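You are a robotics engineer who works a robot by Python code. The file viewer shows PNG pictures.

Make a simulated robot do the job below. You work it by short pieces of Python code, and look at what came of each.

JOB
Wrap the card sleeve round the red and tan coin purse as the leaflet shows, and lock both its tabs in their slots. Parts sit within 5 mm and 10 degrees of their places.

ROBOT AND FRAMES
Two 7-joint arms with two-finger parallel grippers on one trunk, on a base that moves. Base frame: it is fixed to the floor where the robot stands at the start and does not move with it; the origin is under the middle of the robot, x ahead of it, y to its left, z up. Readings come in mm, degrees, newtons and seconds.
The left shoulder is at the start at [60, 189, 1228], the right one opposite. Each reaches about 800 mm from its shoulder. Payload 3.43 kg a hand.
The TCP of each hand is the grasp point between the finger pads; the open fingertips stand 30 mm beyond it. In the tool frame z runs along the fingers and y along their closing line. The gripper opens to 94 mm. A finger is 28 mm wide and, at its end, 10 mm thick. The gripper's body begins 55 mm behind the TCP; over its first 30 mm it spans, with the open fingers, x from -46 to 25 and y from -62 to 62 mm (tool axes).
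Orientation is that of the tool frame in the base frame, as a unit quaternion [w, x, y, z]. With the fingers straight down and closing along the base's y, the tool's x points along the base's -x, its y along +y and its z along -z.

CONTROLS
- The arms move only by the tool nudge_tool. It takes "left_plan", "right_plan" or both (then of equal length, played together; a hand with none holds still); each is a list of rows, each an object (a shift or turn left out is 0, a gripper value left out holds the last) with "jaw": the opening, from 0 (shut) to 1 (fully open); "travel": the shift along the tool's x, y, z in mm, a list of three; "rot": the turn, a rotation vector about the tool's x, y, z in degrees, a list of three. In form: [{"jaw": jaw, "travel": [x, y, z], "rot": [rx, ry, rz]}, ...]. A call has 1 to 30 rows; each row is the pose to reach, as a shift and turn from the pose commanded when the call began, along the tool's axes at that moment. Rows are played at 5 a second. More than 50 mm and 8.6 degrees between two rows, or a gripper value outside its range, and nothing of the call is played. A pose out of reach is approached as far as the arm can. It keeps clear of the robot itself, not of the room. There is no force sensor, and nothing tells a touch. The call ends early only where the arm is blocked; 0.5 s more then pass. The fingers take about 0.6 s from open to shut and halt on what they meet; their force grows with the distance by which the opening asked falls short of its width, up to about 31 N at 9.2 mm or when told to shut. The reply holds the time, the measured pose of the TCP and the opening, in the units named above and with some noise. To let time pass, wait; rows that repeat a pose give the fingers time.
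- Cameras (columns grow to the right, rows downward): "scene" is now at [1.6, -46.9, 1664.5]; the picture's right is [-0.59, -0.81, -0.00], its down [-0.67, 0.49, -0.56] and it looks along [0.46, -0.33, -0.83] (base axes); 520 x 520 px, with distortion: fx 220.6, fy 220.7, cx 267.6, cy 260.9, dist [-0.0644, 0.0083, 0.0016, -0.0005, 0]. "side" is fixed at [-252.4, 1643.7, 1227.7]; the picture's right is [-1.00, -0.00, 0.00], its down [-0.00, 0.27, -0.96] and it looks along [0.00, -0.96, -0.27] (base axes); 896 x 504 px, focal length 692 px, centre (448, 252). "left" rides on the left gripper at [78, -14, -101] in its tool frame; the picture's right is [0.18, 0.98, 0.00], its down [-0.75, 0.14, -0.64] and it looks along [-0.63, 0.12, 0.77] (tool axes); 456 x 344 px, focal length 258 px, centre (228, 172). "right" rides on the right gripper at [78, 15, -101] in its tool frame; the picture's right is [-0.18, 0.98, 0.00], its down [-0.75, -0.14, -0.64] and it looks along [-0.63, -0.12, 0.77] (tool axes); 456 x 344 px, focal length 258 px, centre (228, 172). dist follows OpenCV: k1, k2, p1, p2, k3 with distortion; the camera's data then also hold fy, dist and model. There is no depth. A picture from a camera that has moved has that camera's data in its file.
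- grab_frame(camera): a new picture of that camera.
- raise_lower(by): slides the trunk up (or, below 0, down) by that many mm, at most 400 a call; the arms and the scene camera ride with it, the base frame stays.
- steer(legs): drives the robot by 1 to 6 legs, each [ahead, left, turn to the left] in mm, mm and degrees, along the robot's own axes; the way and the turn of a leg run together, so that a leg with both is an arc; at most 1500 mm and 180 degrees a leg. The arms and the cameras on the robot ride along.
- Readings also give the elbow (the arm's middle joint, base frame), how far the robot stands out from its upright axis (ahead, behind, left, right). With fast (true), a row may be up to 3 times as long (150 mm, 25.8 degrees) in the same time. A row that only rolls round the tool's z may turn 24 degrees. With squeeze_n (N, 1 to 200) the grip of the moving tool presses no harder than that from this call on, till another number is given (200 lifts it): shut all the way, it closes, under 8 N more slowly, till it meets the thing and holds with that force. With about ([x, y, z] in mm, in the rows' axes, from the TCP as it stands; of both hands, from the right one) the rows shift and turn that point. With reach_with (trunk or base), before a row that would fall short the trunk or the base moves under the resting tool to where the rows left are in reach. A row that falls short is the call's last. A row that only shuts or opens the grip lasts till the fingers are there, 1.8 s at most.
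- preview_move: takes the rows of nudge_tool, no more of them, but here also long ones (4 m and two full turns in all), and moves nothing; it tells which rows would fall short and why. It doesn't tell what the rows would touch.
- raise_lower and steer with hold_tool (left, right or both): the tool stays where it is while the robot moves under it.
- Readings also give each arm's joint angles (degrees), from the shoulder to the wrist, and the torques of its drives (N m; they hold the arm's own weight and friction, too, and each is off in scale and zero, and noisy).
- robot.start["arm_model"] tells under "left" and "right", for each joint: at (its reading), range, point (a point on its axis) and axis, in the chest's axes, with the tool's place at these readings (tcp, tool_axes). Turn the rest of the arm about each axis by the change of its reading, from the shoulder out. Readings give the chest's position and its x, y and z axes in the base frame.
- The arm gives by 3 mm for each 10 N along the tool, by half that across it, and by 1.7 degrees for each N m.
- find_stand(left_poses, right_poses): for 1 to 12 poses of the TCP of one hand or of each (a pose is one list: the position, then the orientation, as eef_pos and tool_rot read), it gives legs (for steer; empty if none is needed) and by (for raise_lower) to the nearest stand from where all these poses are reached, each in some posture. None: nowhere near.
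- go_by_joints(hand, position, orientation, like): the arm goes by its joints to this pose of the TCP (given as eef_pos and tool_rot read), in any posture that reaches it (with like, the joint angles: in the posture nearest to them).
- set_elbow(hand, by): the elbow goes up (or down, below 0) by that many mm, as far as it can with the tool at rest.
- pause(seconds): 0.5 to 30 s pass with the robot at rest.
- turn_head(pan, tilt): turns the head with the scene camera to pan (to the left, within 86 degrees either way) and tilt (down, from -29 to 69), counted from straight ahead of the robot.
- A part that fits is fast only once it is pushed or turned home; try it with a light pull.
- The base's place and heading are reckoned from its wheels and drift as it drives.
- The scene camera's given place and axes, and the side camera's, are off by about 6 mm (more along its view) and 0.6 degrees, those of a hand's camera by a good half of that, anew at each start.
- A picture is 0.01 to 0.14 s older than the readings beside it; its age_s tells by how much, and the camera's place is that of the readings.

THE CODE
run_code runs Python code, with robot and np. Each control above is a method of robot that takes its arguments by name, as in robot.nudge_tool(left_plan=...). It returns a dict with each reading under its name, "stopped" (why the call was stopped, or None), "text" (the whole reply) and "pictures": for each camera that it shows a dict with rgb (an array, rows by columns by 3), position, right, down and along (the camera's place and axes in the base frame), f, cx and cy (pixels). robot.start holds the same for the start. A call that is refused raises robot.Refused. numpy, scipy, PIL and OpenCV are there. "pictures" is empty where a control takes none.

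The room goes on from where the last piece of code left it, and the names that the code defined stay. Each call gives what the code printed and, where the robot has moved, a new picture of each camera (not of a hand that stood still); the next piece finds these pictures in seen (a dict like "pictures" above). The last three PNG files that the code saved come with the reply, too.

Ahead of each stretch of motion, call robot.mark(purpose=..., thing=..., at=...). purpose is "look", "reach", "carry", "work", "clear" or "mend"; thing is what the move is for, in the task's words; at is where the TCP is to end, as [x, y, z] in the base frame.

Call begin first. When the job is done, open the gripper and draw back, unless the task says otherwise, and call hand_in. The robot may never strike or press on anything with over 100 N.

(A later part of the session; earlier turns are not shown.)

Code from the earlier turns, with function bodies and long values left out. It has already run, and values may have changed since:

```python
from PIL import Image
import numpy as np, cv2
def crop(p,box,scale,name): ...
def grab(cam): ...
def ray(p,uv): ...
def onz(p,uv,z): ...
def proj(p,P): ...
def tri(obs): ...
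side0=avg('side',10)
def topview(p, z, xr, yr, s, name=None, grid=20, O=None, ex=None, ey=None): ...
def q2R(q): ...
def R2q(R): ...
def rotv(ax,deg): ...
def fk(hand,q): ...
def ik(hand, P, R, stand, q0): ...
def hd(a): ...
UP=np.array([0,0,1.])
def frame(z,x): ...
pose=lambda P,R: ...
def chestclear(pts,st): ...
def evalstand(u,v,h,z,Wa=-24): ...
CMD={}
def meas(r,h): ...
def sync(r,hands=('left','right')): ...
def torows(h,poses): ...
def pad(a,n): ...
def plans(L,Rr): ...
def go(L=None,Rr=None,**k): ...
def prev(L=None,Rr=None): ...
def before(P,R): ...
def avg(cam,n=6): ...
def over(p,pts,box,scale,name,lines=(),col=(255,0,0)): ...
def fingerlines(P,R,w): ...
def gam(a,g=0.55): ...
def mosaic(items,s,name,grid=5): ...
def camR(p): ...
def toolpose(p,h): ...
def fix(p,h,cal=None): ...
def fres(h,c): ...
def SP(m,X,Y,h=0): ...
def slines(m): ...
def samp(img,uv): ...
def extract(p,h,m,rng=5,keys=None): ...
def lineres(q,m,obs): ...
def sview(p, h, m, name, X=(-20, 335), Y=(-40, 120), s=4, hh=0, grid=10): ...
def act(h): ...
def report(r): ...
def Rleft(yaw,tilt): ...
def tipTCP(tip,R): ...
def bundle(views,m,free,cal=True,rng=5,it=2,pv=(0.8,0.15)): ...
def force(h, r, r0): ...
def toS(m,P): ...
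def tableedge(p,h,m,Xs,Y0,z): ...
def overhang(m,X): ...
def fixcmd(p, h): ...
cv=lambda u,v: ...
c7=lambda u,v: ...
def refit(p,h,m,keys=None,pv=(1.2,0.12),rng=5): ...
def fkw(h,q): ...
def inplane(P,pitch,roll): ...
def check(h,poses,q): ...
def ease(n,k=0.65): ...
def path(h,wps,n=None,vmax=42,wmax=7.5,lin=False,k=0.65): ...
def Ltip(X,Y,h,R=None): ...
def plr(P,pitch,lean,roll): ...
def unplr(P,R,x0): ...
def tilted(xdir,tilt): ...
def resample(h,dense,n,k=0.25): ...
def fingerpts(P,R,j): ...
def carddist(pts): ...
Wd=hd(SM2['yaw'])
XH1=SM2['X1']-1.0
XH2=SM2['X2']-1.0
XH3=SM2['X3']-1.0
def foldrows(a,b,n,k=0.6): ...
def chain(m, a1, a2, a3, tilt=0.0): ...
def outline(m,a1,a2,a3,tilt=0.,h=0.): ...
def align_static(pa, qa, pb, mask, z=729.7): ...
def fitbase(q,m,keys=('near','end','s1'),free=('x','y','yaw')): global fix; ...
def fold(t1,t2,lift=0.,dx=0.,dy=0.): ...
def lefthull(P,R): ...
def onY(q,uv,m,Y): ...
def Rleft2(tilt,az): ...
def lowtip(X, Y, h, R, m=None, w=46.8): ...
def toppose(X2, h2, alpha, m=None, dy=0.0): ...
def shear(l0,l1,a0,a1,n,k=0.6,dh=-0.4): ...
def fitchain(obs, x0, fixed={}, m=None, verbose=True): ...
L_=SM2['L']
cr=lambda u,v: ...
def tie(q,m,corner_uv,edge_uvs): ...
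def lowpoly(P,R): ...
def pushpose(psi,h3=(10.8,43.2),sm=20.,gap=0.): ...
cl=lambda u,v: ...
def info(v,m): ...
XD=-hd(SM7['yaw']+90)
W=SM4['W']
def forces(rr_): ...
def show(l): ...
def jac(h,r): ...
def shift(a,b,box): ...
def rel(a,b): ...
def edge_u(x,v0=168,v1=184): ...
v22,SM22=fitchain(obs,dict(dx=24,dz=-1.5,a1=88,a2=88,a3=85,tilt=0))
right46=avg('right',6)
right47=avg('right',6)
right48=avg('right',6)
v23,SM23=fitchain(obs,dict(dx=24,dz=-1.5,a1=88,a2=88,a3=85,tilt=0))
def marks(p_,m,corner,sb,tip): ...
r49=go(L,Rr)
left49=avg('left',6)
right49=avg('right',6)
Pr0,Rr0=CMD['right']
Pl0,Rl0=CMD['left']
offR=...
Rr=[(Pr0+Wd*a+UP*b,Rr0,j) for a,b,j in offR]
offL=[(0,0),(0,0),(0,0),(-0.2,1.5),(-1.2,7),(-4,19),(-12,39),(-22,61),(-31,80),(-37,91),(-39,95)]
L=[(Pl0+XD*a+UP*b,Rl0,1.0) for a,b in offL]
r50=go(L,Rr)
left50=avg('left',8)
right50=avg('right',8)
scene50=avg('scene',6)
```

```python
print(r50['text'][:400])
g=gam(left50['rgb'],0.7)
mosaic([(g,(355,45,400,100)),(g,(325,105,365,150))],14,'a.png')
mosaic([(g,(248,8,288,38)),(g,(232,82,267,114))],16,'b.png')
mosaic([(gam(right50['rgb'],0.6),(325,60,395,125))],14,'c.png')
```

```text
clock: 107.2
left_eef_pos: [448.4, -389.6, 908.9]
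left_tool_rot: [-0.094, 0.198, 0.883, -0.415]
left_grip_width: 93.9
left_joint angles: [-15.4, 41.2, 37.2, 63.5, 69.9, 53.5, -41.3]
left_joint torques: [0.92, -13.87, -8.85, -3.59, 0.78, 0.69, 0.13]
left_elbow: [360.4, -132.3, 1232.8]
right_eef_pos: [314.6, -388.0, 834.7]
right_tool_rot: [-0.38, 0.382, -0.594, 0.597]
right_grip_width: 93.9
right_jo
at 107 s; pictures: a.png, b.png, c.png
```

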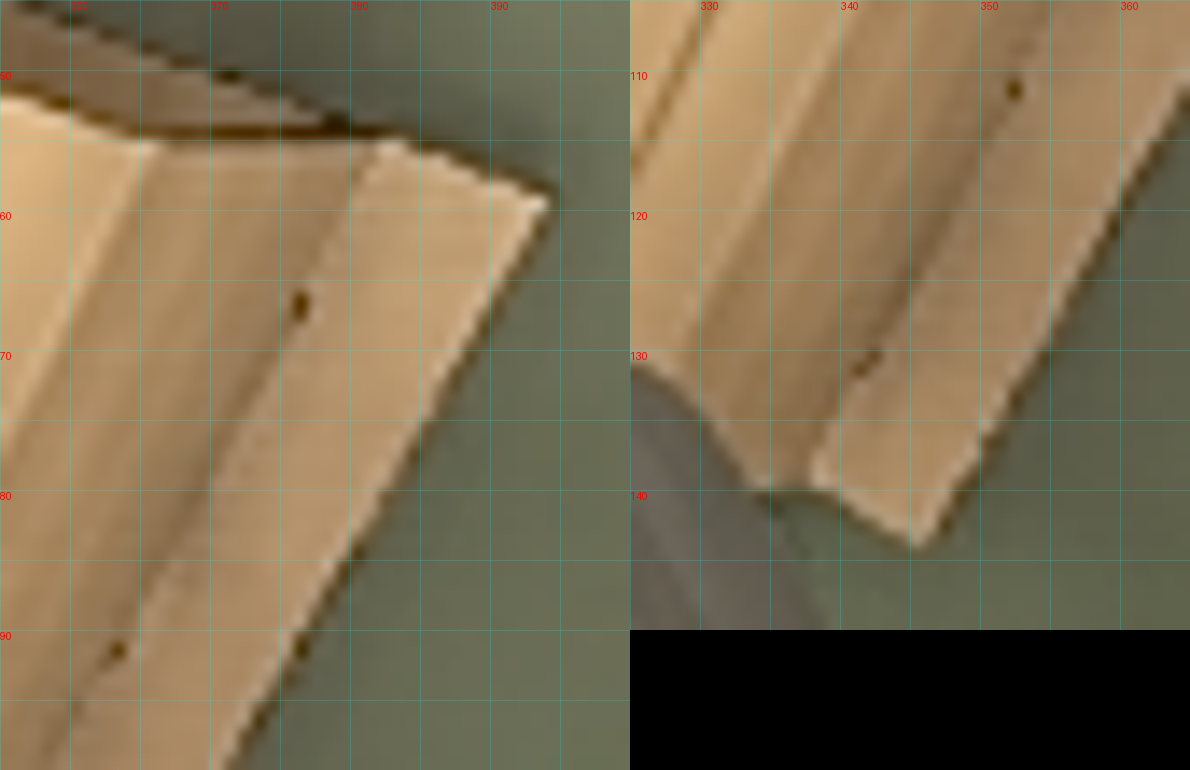

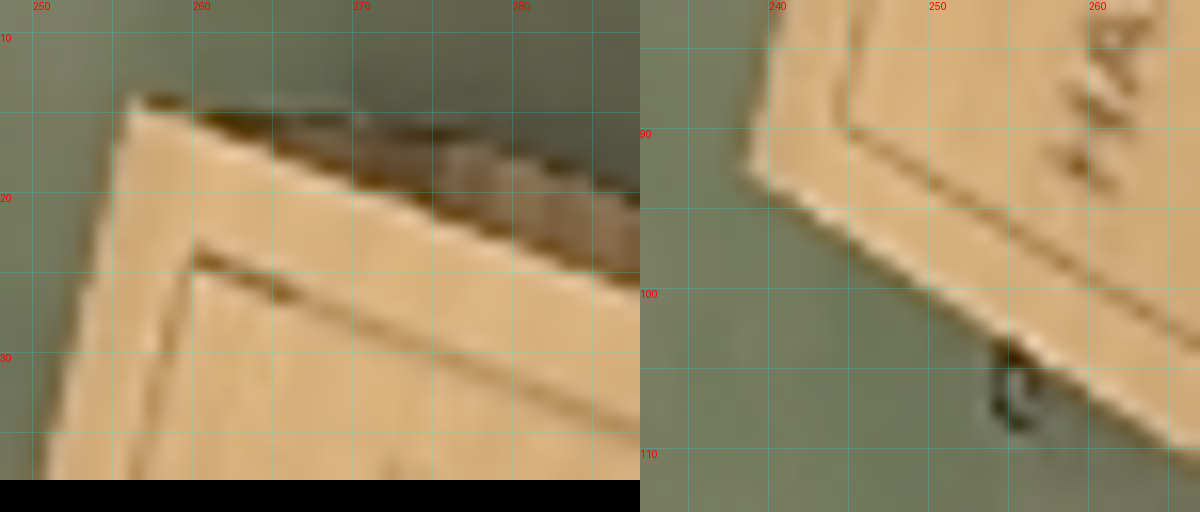

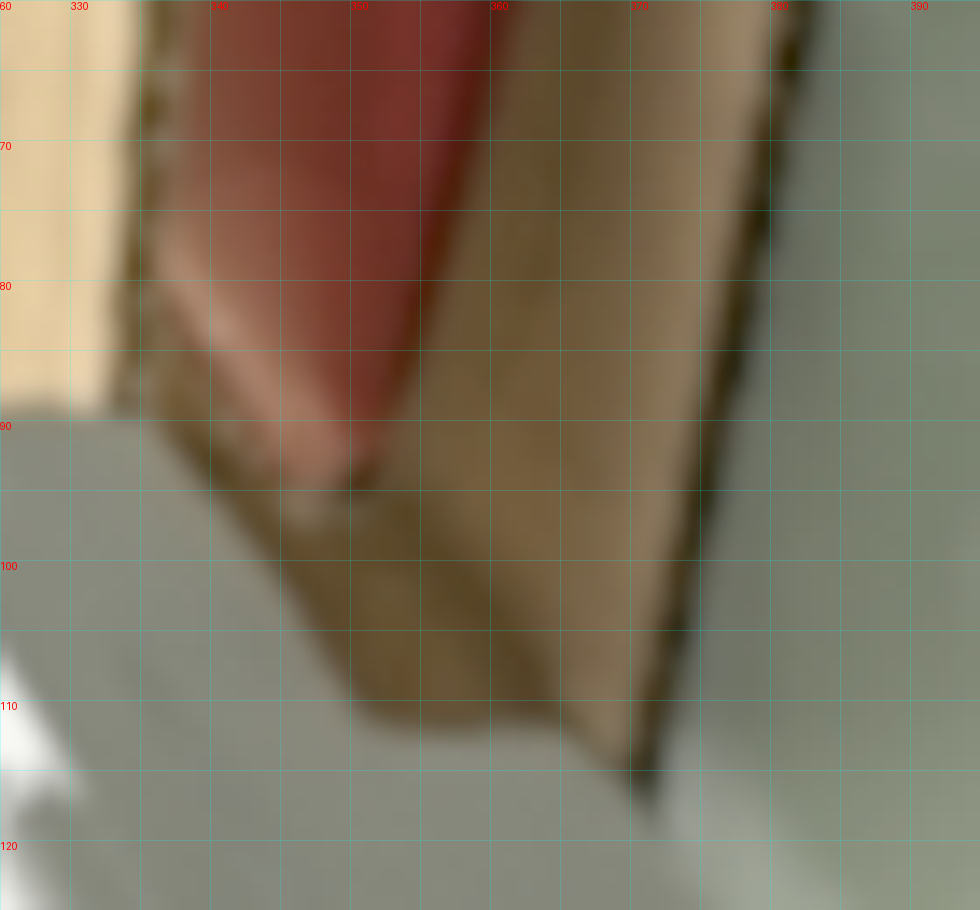

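```python
l50=fix(left50,'left')
obs=[(l50,(394.6,59.2),0,0,0,0),(l50,(345.7,144.3),0,0,W,0),(l50,(377.5,66.0),0,9.4,9.1,0),(l50,(341.8,132.0),0,9.4,W-9.1,0),(l50,(363.9,92.2),0,9.4,32.9,0),(l50,(353.4,110.8),0,9.4,W-32.9,0),
(l50,(381.8,55.0),3,L_,0,-3),(l50,(256.0,13.8),2,XH2,0,-3),(l50,(238.4,92.6),2,XH2,W,-3),
(l50,(276.0,16.8),0,XH1-1.5,0,0),(l50,(366.8,55.3),3,XH3,0,-3),(l50,(337.7,140.0),3,L_,W,-3)]
v24,SM24=fitchain(obs,dict(dx=12,dy=26,dz=-1.5,a1=88,a2=92,a3=88,tilt=0)); info(v24,SM24)
print('overhang',overhang(SM24,0),overhang(SM24,135))
for hh in (10,15,20):
    print('ring end if at h',hh,toS(SM24,onz(l50,(255.2,108.8),SM24['z']+hh)))
q=fix(right50,'right'); c=toS(SM24,onY(q,(370.6,115),SM24,0)); print('base edge seen at',c)
for hh in (8,9,10):
    print('purse tip at h',hh,toS(SM24,onz(q,(350.5,95),SM24['z']+hh+c[2]+1.5)))
print('right hand',toS(SM24,np.array(r50['right_eef_pos'])),'left hand',toS(SM24,np.array(r50['left_eef_pos'])))
print(r50['text'][-700:])
s1=grab('side'); o=Image.new('RGB',(896,504*2)); o.paste(Image.fromarray(side0['rgb']),(0,0)); o.paste(Image.fromarray(s1['rgb']),(0,504)); o.save('a.png')
crop(avg('side',8),(195,195,285,245),14,'b.png')
```

```text
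{'dx': (14.72, 0.26), 'dy': (25.06, 0.2), 'dz': (-0.36, 0.7), 'dyaw': (-0.44, 0.11), 'a1': (88.82, 0.74), 'a2': (90.66, 0.99), 'a3': (88.62, 0.84), 'tilt': (0.15, 0.26)} 
res [-0.2, -0.3, 0.3, -0.0, 0.0, 0.1, 0.4, -0.0, -0.6, 0.5, 0.2, -0.2, 0.6, -0.1, -0.2, 0.3, 0.1, 0.3, 0.3, -0.5, -0.2, 0.3, -0.5, -0.4]
hinge 3 [12.18 -0.   29.53] tab end [11.22 -0.   -1.82] alpha 0.4
overhang -36.58552099661255 -16.466616887475656
ring end if at h 10 [117.96 100.75  10.  ]
ring end if at h 15 [113.97  97.94  15.  ]
ring end if at h 20 [109.97  95.13  20.  ]
base edge seen at [10.62 -0.    1.28]
purse tip at h 8 [20.2  18.54 10.78]
purse tip at h 9 [21.48 16.09 11.78]
purse tip at h 10 [22.76 13.64 12.78]
right hand [ 46.75 -80.21 102.36] left hand [ -8.93  41.46 176.56]
, 87.2, 73.5, 39.2, -110.7, -74.5]
right_joint torques: [-1.12, -8.1, -1.9, 1.16, 0.48, -1.15, 0.02]
right_elbow: [211.4, -285.9, 1095.1]
right hand out of reach, approached as far as the arm can: row 10 (row 10: the arm would meet the robot's body; short by 10.0 mm and 0.0 degrees)
left joints allow a turn about the tool's z of: [130.0, -220.0]
right joints allow a turn about the tool's z of: [0.0, -100.0]
trunk travel left (down, up): [-683.0, 307.0]
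robot x, y, heading: [19.0, -124.3, -21.0]
stands out: [560.0, 242.0, 269.0, 279.0]
chest position: [22.7, -128.5, 1113.6]
chest axes: [[0.9336, -0.3583, -0.0017], [0.3583, 0.9336, 0.0001], [0.0015, -0.0007, 1.0]]
head pan, tilt: [-36.1, 55.6]
at 107 s; pictures: a.png, b.png
```

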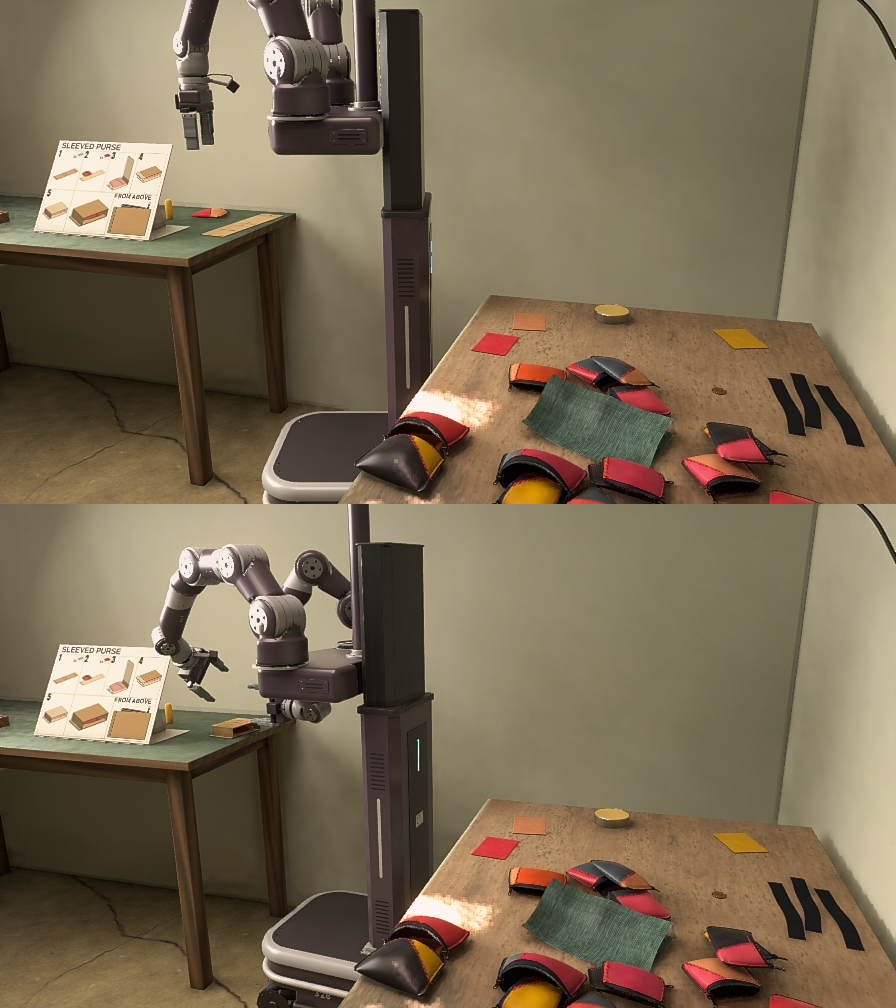

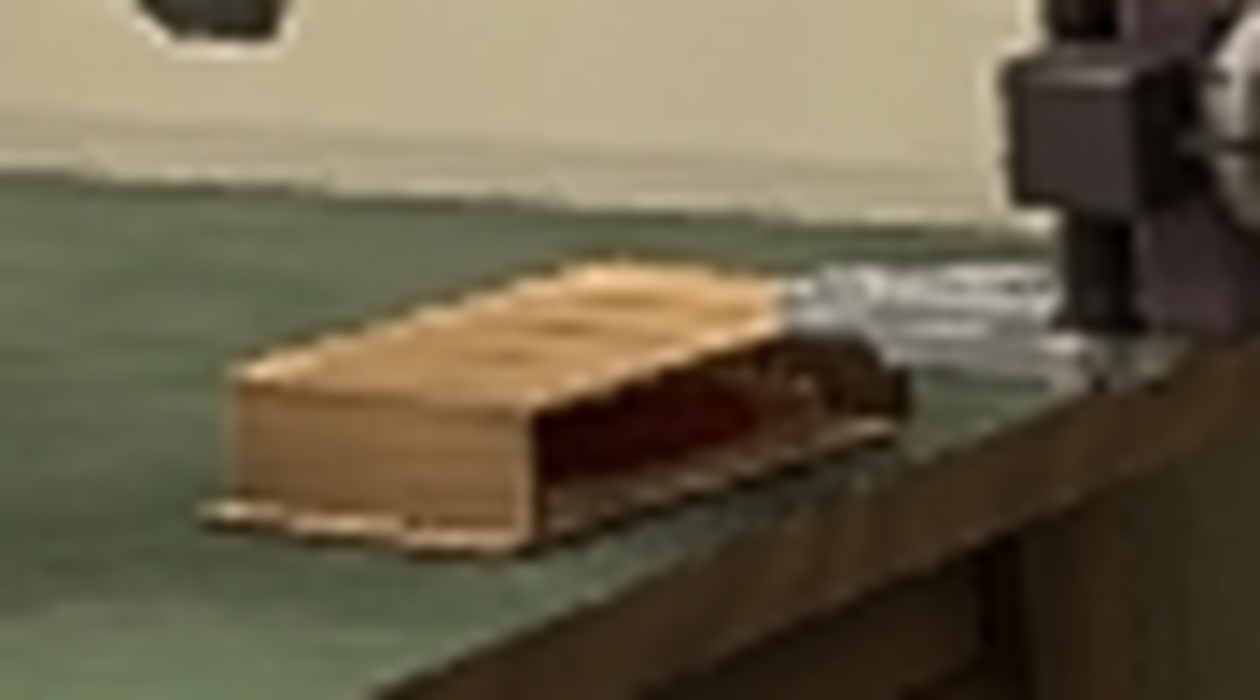

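```python
def core(g,v,u0,hw=4):
    row=g[v-2:v+3].mean(0); u0=int(round(u0)); k=u0-hw+np.argmin(row[u0-hw:u0+hw+1])
    a,b,c=row[k-1:k+2]; return k+0.5+0.5*(a-c)/(a-2*b+c)
def gap(p_,m,vs,ut,ub):
    q=fix(p_,'right'); g=p_['rgb'].astype(float).sum(2); T=[];B=[]
    for v in vs[0]: T.append(toS(m,onY(q,(core(g,v,ut(v),3),v+.5),m,0)))
    for v in vs[1]: B.append(toS(m,onY(q,(core(g,v,ub(v),3),v+.5),m,0)))
    T=np.array(T);B=np.array(B); ft=np.polyfit(T[:,0],T[:,2],1); fb=np.polyfit(B[:,0],B[:,2],1)
    print('X range',T[:,0].min().round(),T[:,0].max().round(),B[:,0].min().round(),B[:,0].max().round(),'rms',np.std(T[:,2]-np.polyval(ft,T[:,0])).round(2),np.std(B[:,2]-np.polyval(fb,B[:,0])).round(2))
    print('  top minus base at X=12,50,90,133',[round(float(np.polyval(ft-fb,x)),2) for x in (12,50,90,133)])
gap(right50,SM24,(range(4,86,2),range(4,112,2)),lambda v:342-0.1*v,lambda v:395.5-0.215*v)
for nm,p_,m in (('48',right48,SM23),('46',right46,SM22),('47',right47,SM22)):
    print(nm); gap(p_,m,(range(4,100,2),range(4,185,2)),lambda v:197.5+0.215*v,lambda v:281+0.033*v+(1 if nm=='47' else 0))
mosaic([(gam(right50['rgb'],0.6),(320,0,405,125))],9,'c.png')
```

```text
X range 40.0 88.0 14.0 83.0 rms 1.33 0.08
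  top minus base at X=12,50,90,133 [30.13, 29.01, 27.83, 26.57]
48
X range 72.0 110.0 11.0 105.0 rms 0.25 0.67
  top minus base at X=12,50,90,133 [29.48, 30.45, 31.47, 32.56]
46
X range 72.0 110.0 11.0 104.0 rms 0.29 0.71
  top minus base at X=12,50,90,133 [29.0, 30.1, 31.26, 32.51]
47
X range 72.0 110.0 11.0 104.0 rms 0.29 0.67
  top minus base at X=12,50,90,133 [29.98, 30.65, 31.36, 32.13]
at 107 s; pictures: c.png
```

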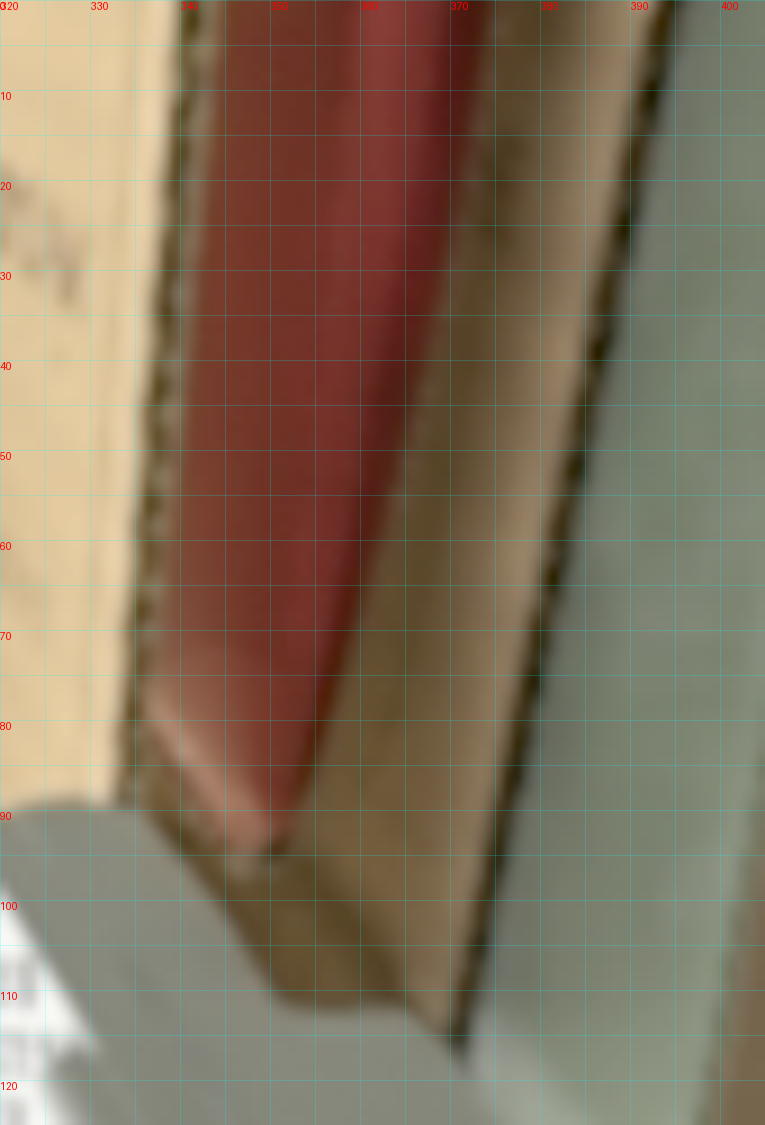

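```python
def upedge(g,v,u0,hw=3):
    row=g[v-1:v+2].mean(0); d=-np.diff(row); u0=int(round(u0)); k=u0-hw+np.argmax(d[u0-hw:u0+hw])
    a,b,c=d[k-1:k+2]; return k+1+0.5*(a-c)/(a-2*b+c)
q=fix(right50,'right'); g=right50['rgb'].astype(float).sum(2)
T=np.array([toS(SM24,onY(q,(upedge(g,v,339.5-0.08*v),v+.5),SM24,0)) for v in range(2,85)])
B=np.array([toS(SM24,onY(q,(upedge(g,v,392.7-0.21*v),v+.5),SM24,0)) for v in range(2,108)])
ft=np.polyfit(T[:,0],T[:,2],1); fb=np.polyfit(B[:,0],B[:,2],1)
print(T[:,0].min(),T[:,0].max(),B[:,0].min(),B[:,0].max(),np.std(T[:,2]-np.polyval(ft,T[:,0])),np.std(B[:,2]-np.polyval(fb,B[:,0])))
print('slopes deg',np.degrees(ft[0]),np.degrees(fb[0]),'gap',[round(float(np.polyval(ft-fb,x)),2) for x in (12,40,65,90,133)])
# left camera: top print and slot marks against the model at full depth and 1.5 mm up
q=dict(l50); q['rgb']=gam(l50['rgb'],0.7)
fx=dict(a1=87.9,a2=92.2,a3=88.1)
print('closed'); vA,mA=fitchain(obs,dict(dx=12,dy=26,dz=-1.5,tilt=0),fixed=fx); info({**vA},mA)
print('1.5 mm up'); vB,mB=fitchain(obs,dict(dx=12,dy=26,dz=-1.5,tilt=0),fixed=dict(a1=87.9,a2=91.5,a3=88.8)); info(vB,mB)
```

```text
40.09841909799215 89.41326914845955 17.022480236592564 84.03279961601734 0.07207268689486884 0.06702118640623389
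slopes deg 0.1473932710776208 -0.040925199876021744 gap [29.63, 29.72, 29.8, 29.89, 30.03]
closed
{'dx': (14.68, 0.25), 'dy': (25.16, 0.18), 'dz': (-0.33, 0.62), 'dyaw': (-0.44, 0.1), 'tilt': (0.03, 0.24)} 
res [-0.2, -0.1, 0.3, 0.1, -0.0, 0.2, 0.3, 0.1, -0.7, 0.6, 0.2, -0.1, 0.6, -0.3, -0.4, 0.3, -0.0, 0.2, 0.4, -0.4, -0.1, 0.2, -0.3, -0.9]
hinge 3 [12.72 -0.   28.18] tab end [11.75 -0.   -3.17] alpha -0.1
1.5 mm up
{'dx': (14.64, 0.25), 'dy': (25.16, 0.18), 'dz': (-0.77, 0.62), 'dyaw': (-0.47, 0.1), 'tilt': (0.28, 0.23)} 
res [0.0, -0.1, 0.5, -0.0, 0.2, 0.2, 0.5, 0.0, -0.4, 0.5, 0.4, -0.1, 0.2, -0.2, -0.3, 0.2, -0.1, 0.2, 0.4, -0.4, -0.5, 0.3, -0.8, -0.6]
hinge 3 [12.58 -0.   29.72] tab end [11.75  0.   -1.64] alpha 0.3
at 107 s; pictures: none, as the robot has not moved
```

```python
robot.pause(seconds=2)
right51=avg('right',8); left51=avg('left',6)
q=fix(right51,'right'); g=right51['rgb'].astype(float).sum(2)
T=np.array([toS(SM24,onY(q,(upedge(g,v,339.5-0.08*v),v+.5),SM24,0)) for v in range(2,85)])
B=np.array([toS(SM24,onY(q,(upedge(g,v,392.7-0.21*v),v+.5),SM24,0)) for v in range(2,108)])
ft=np.polyfit(T[:,0],T[:,2],1); fb=np.polyfit(B[:,0],B[:,2],1)
print('gap',[round(float(np.polyval(ft-fb,x)),2) for x in (12,40,65,90,133)])
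print('top',shift(left50,left51,(335,45,370,75)),'lip',shift(left50,left51,(383,52,400,70)),'ring',shift(left50,left51,(248,100,262,113)))
crop(gam(left51['rgb'],0.8),(220,0,410,160),6,'a.png')
```

```text
gap [29.93, 30.03, 30.12, 30.21, 30.36]
top [-0.06  0.35] lip [-0.1   0.34] ring [-0.16  0.32]
at 109 s; pictures: scene, side, a.png
```

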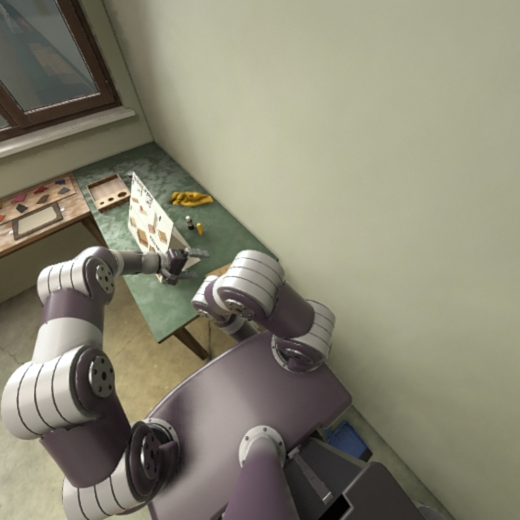

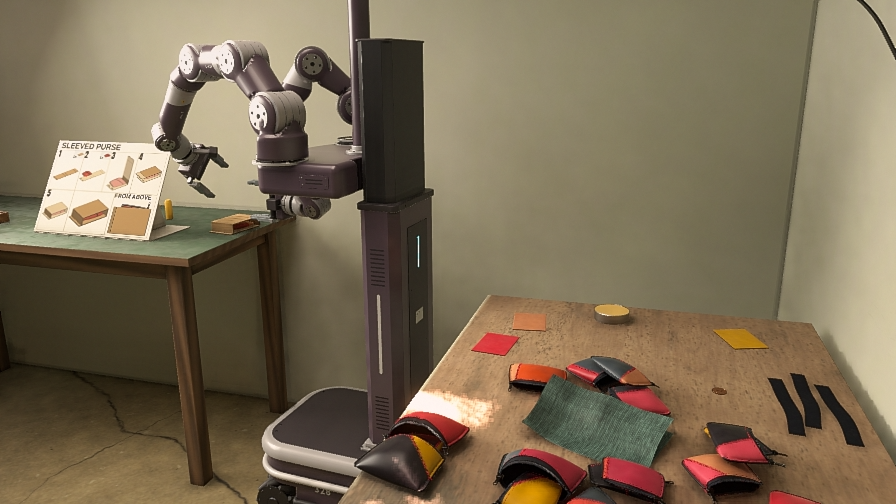

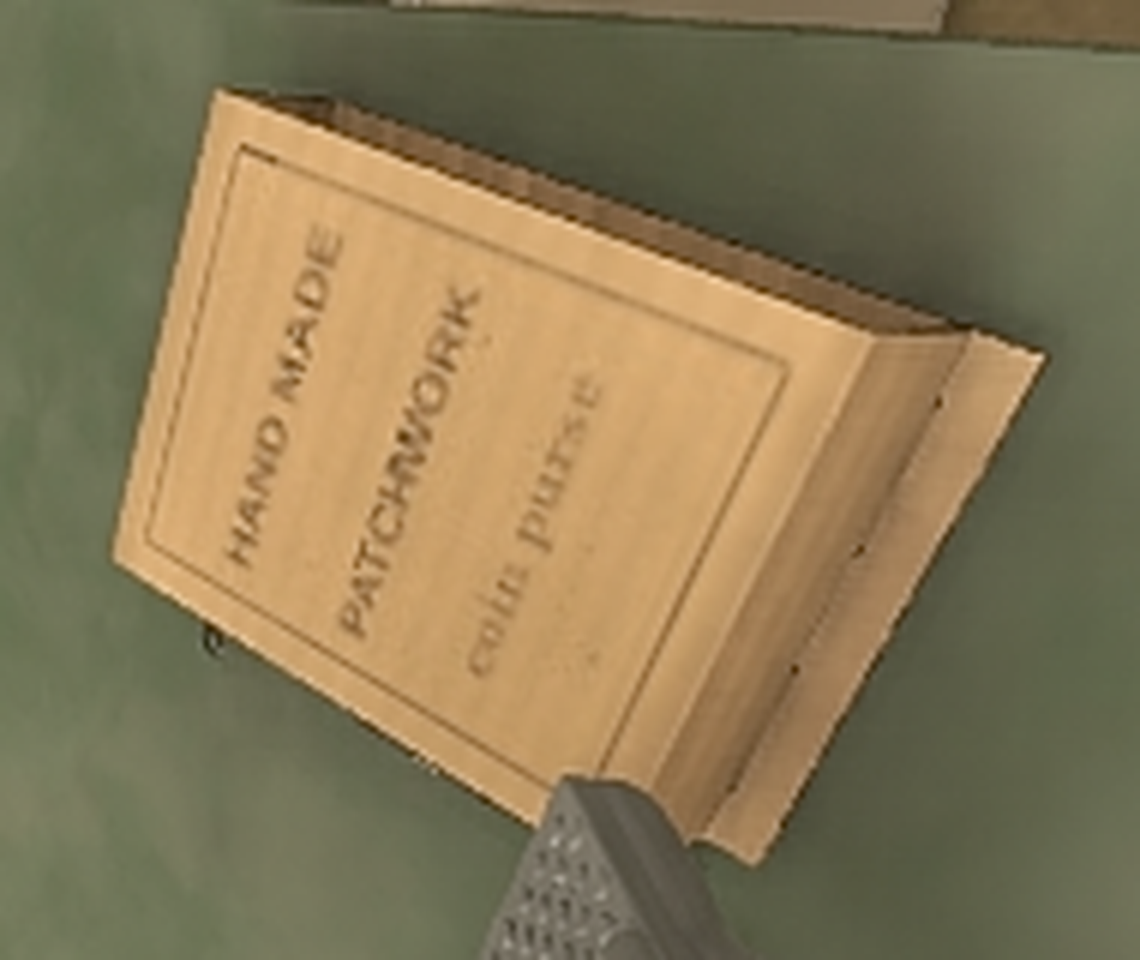

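Request:
hand_in()

```text
Handed in.
```

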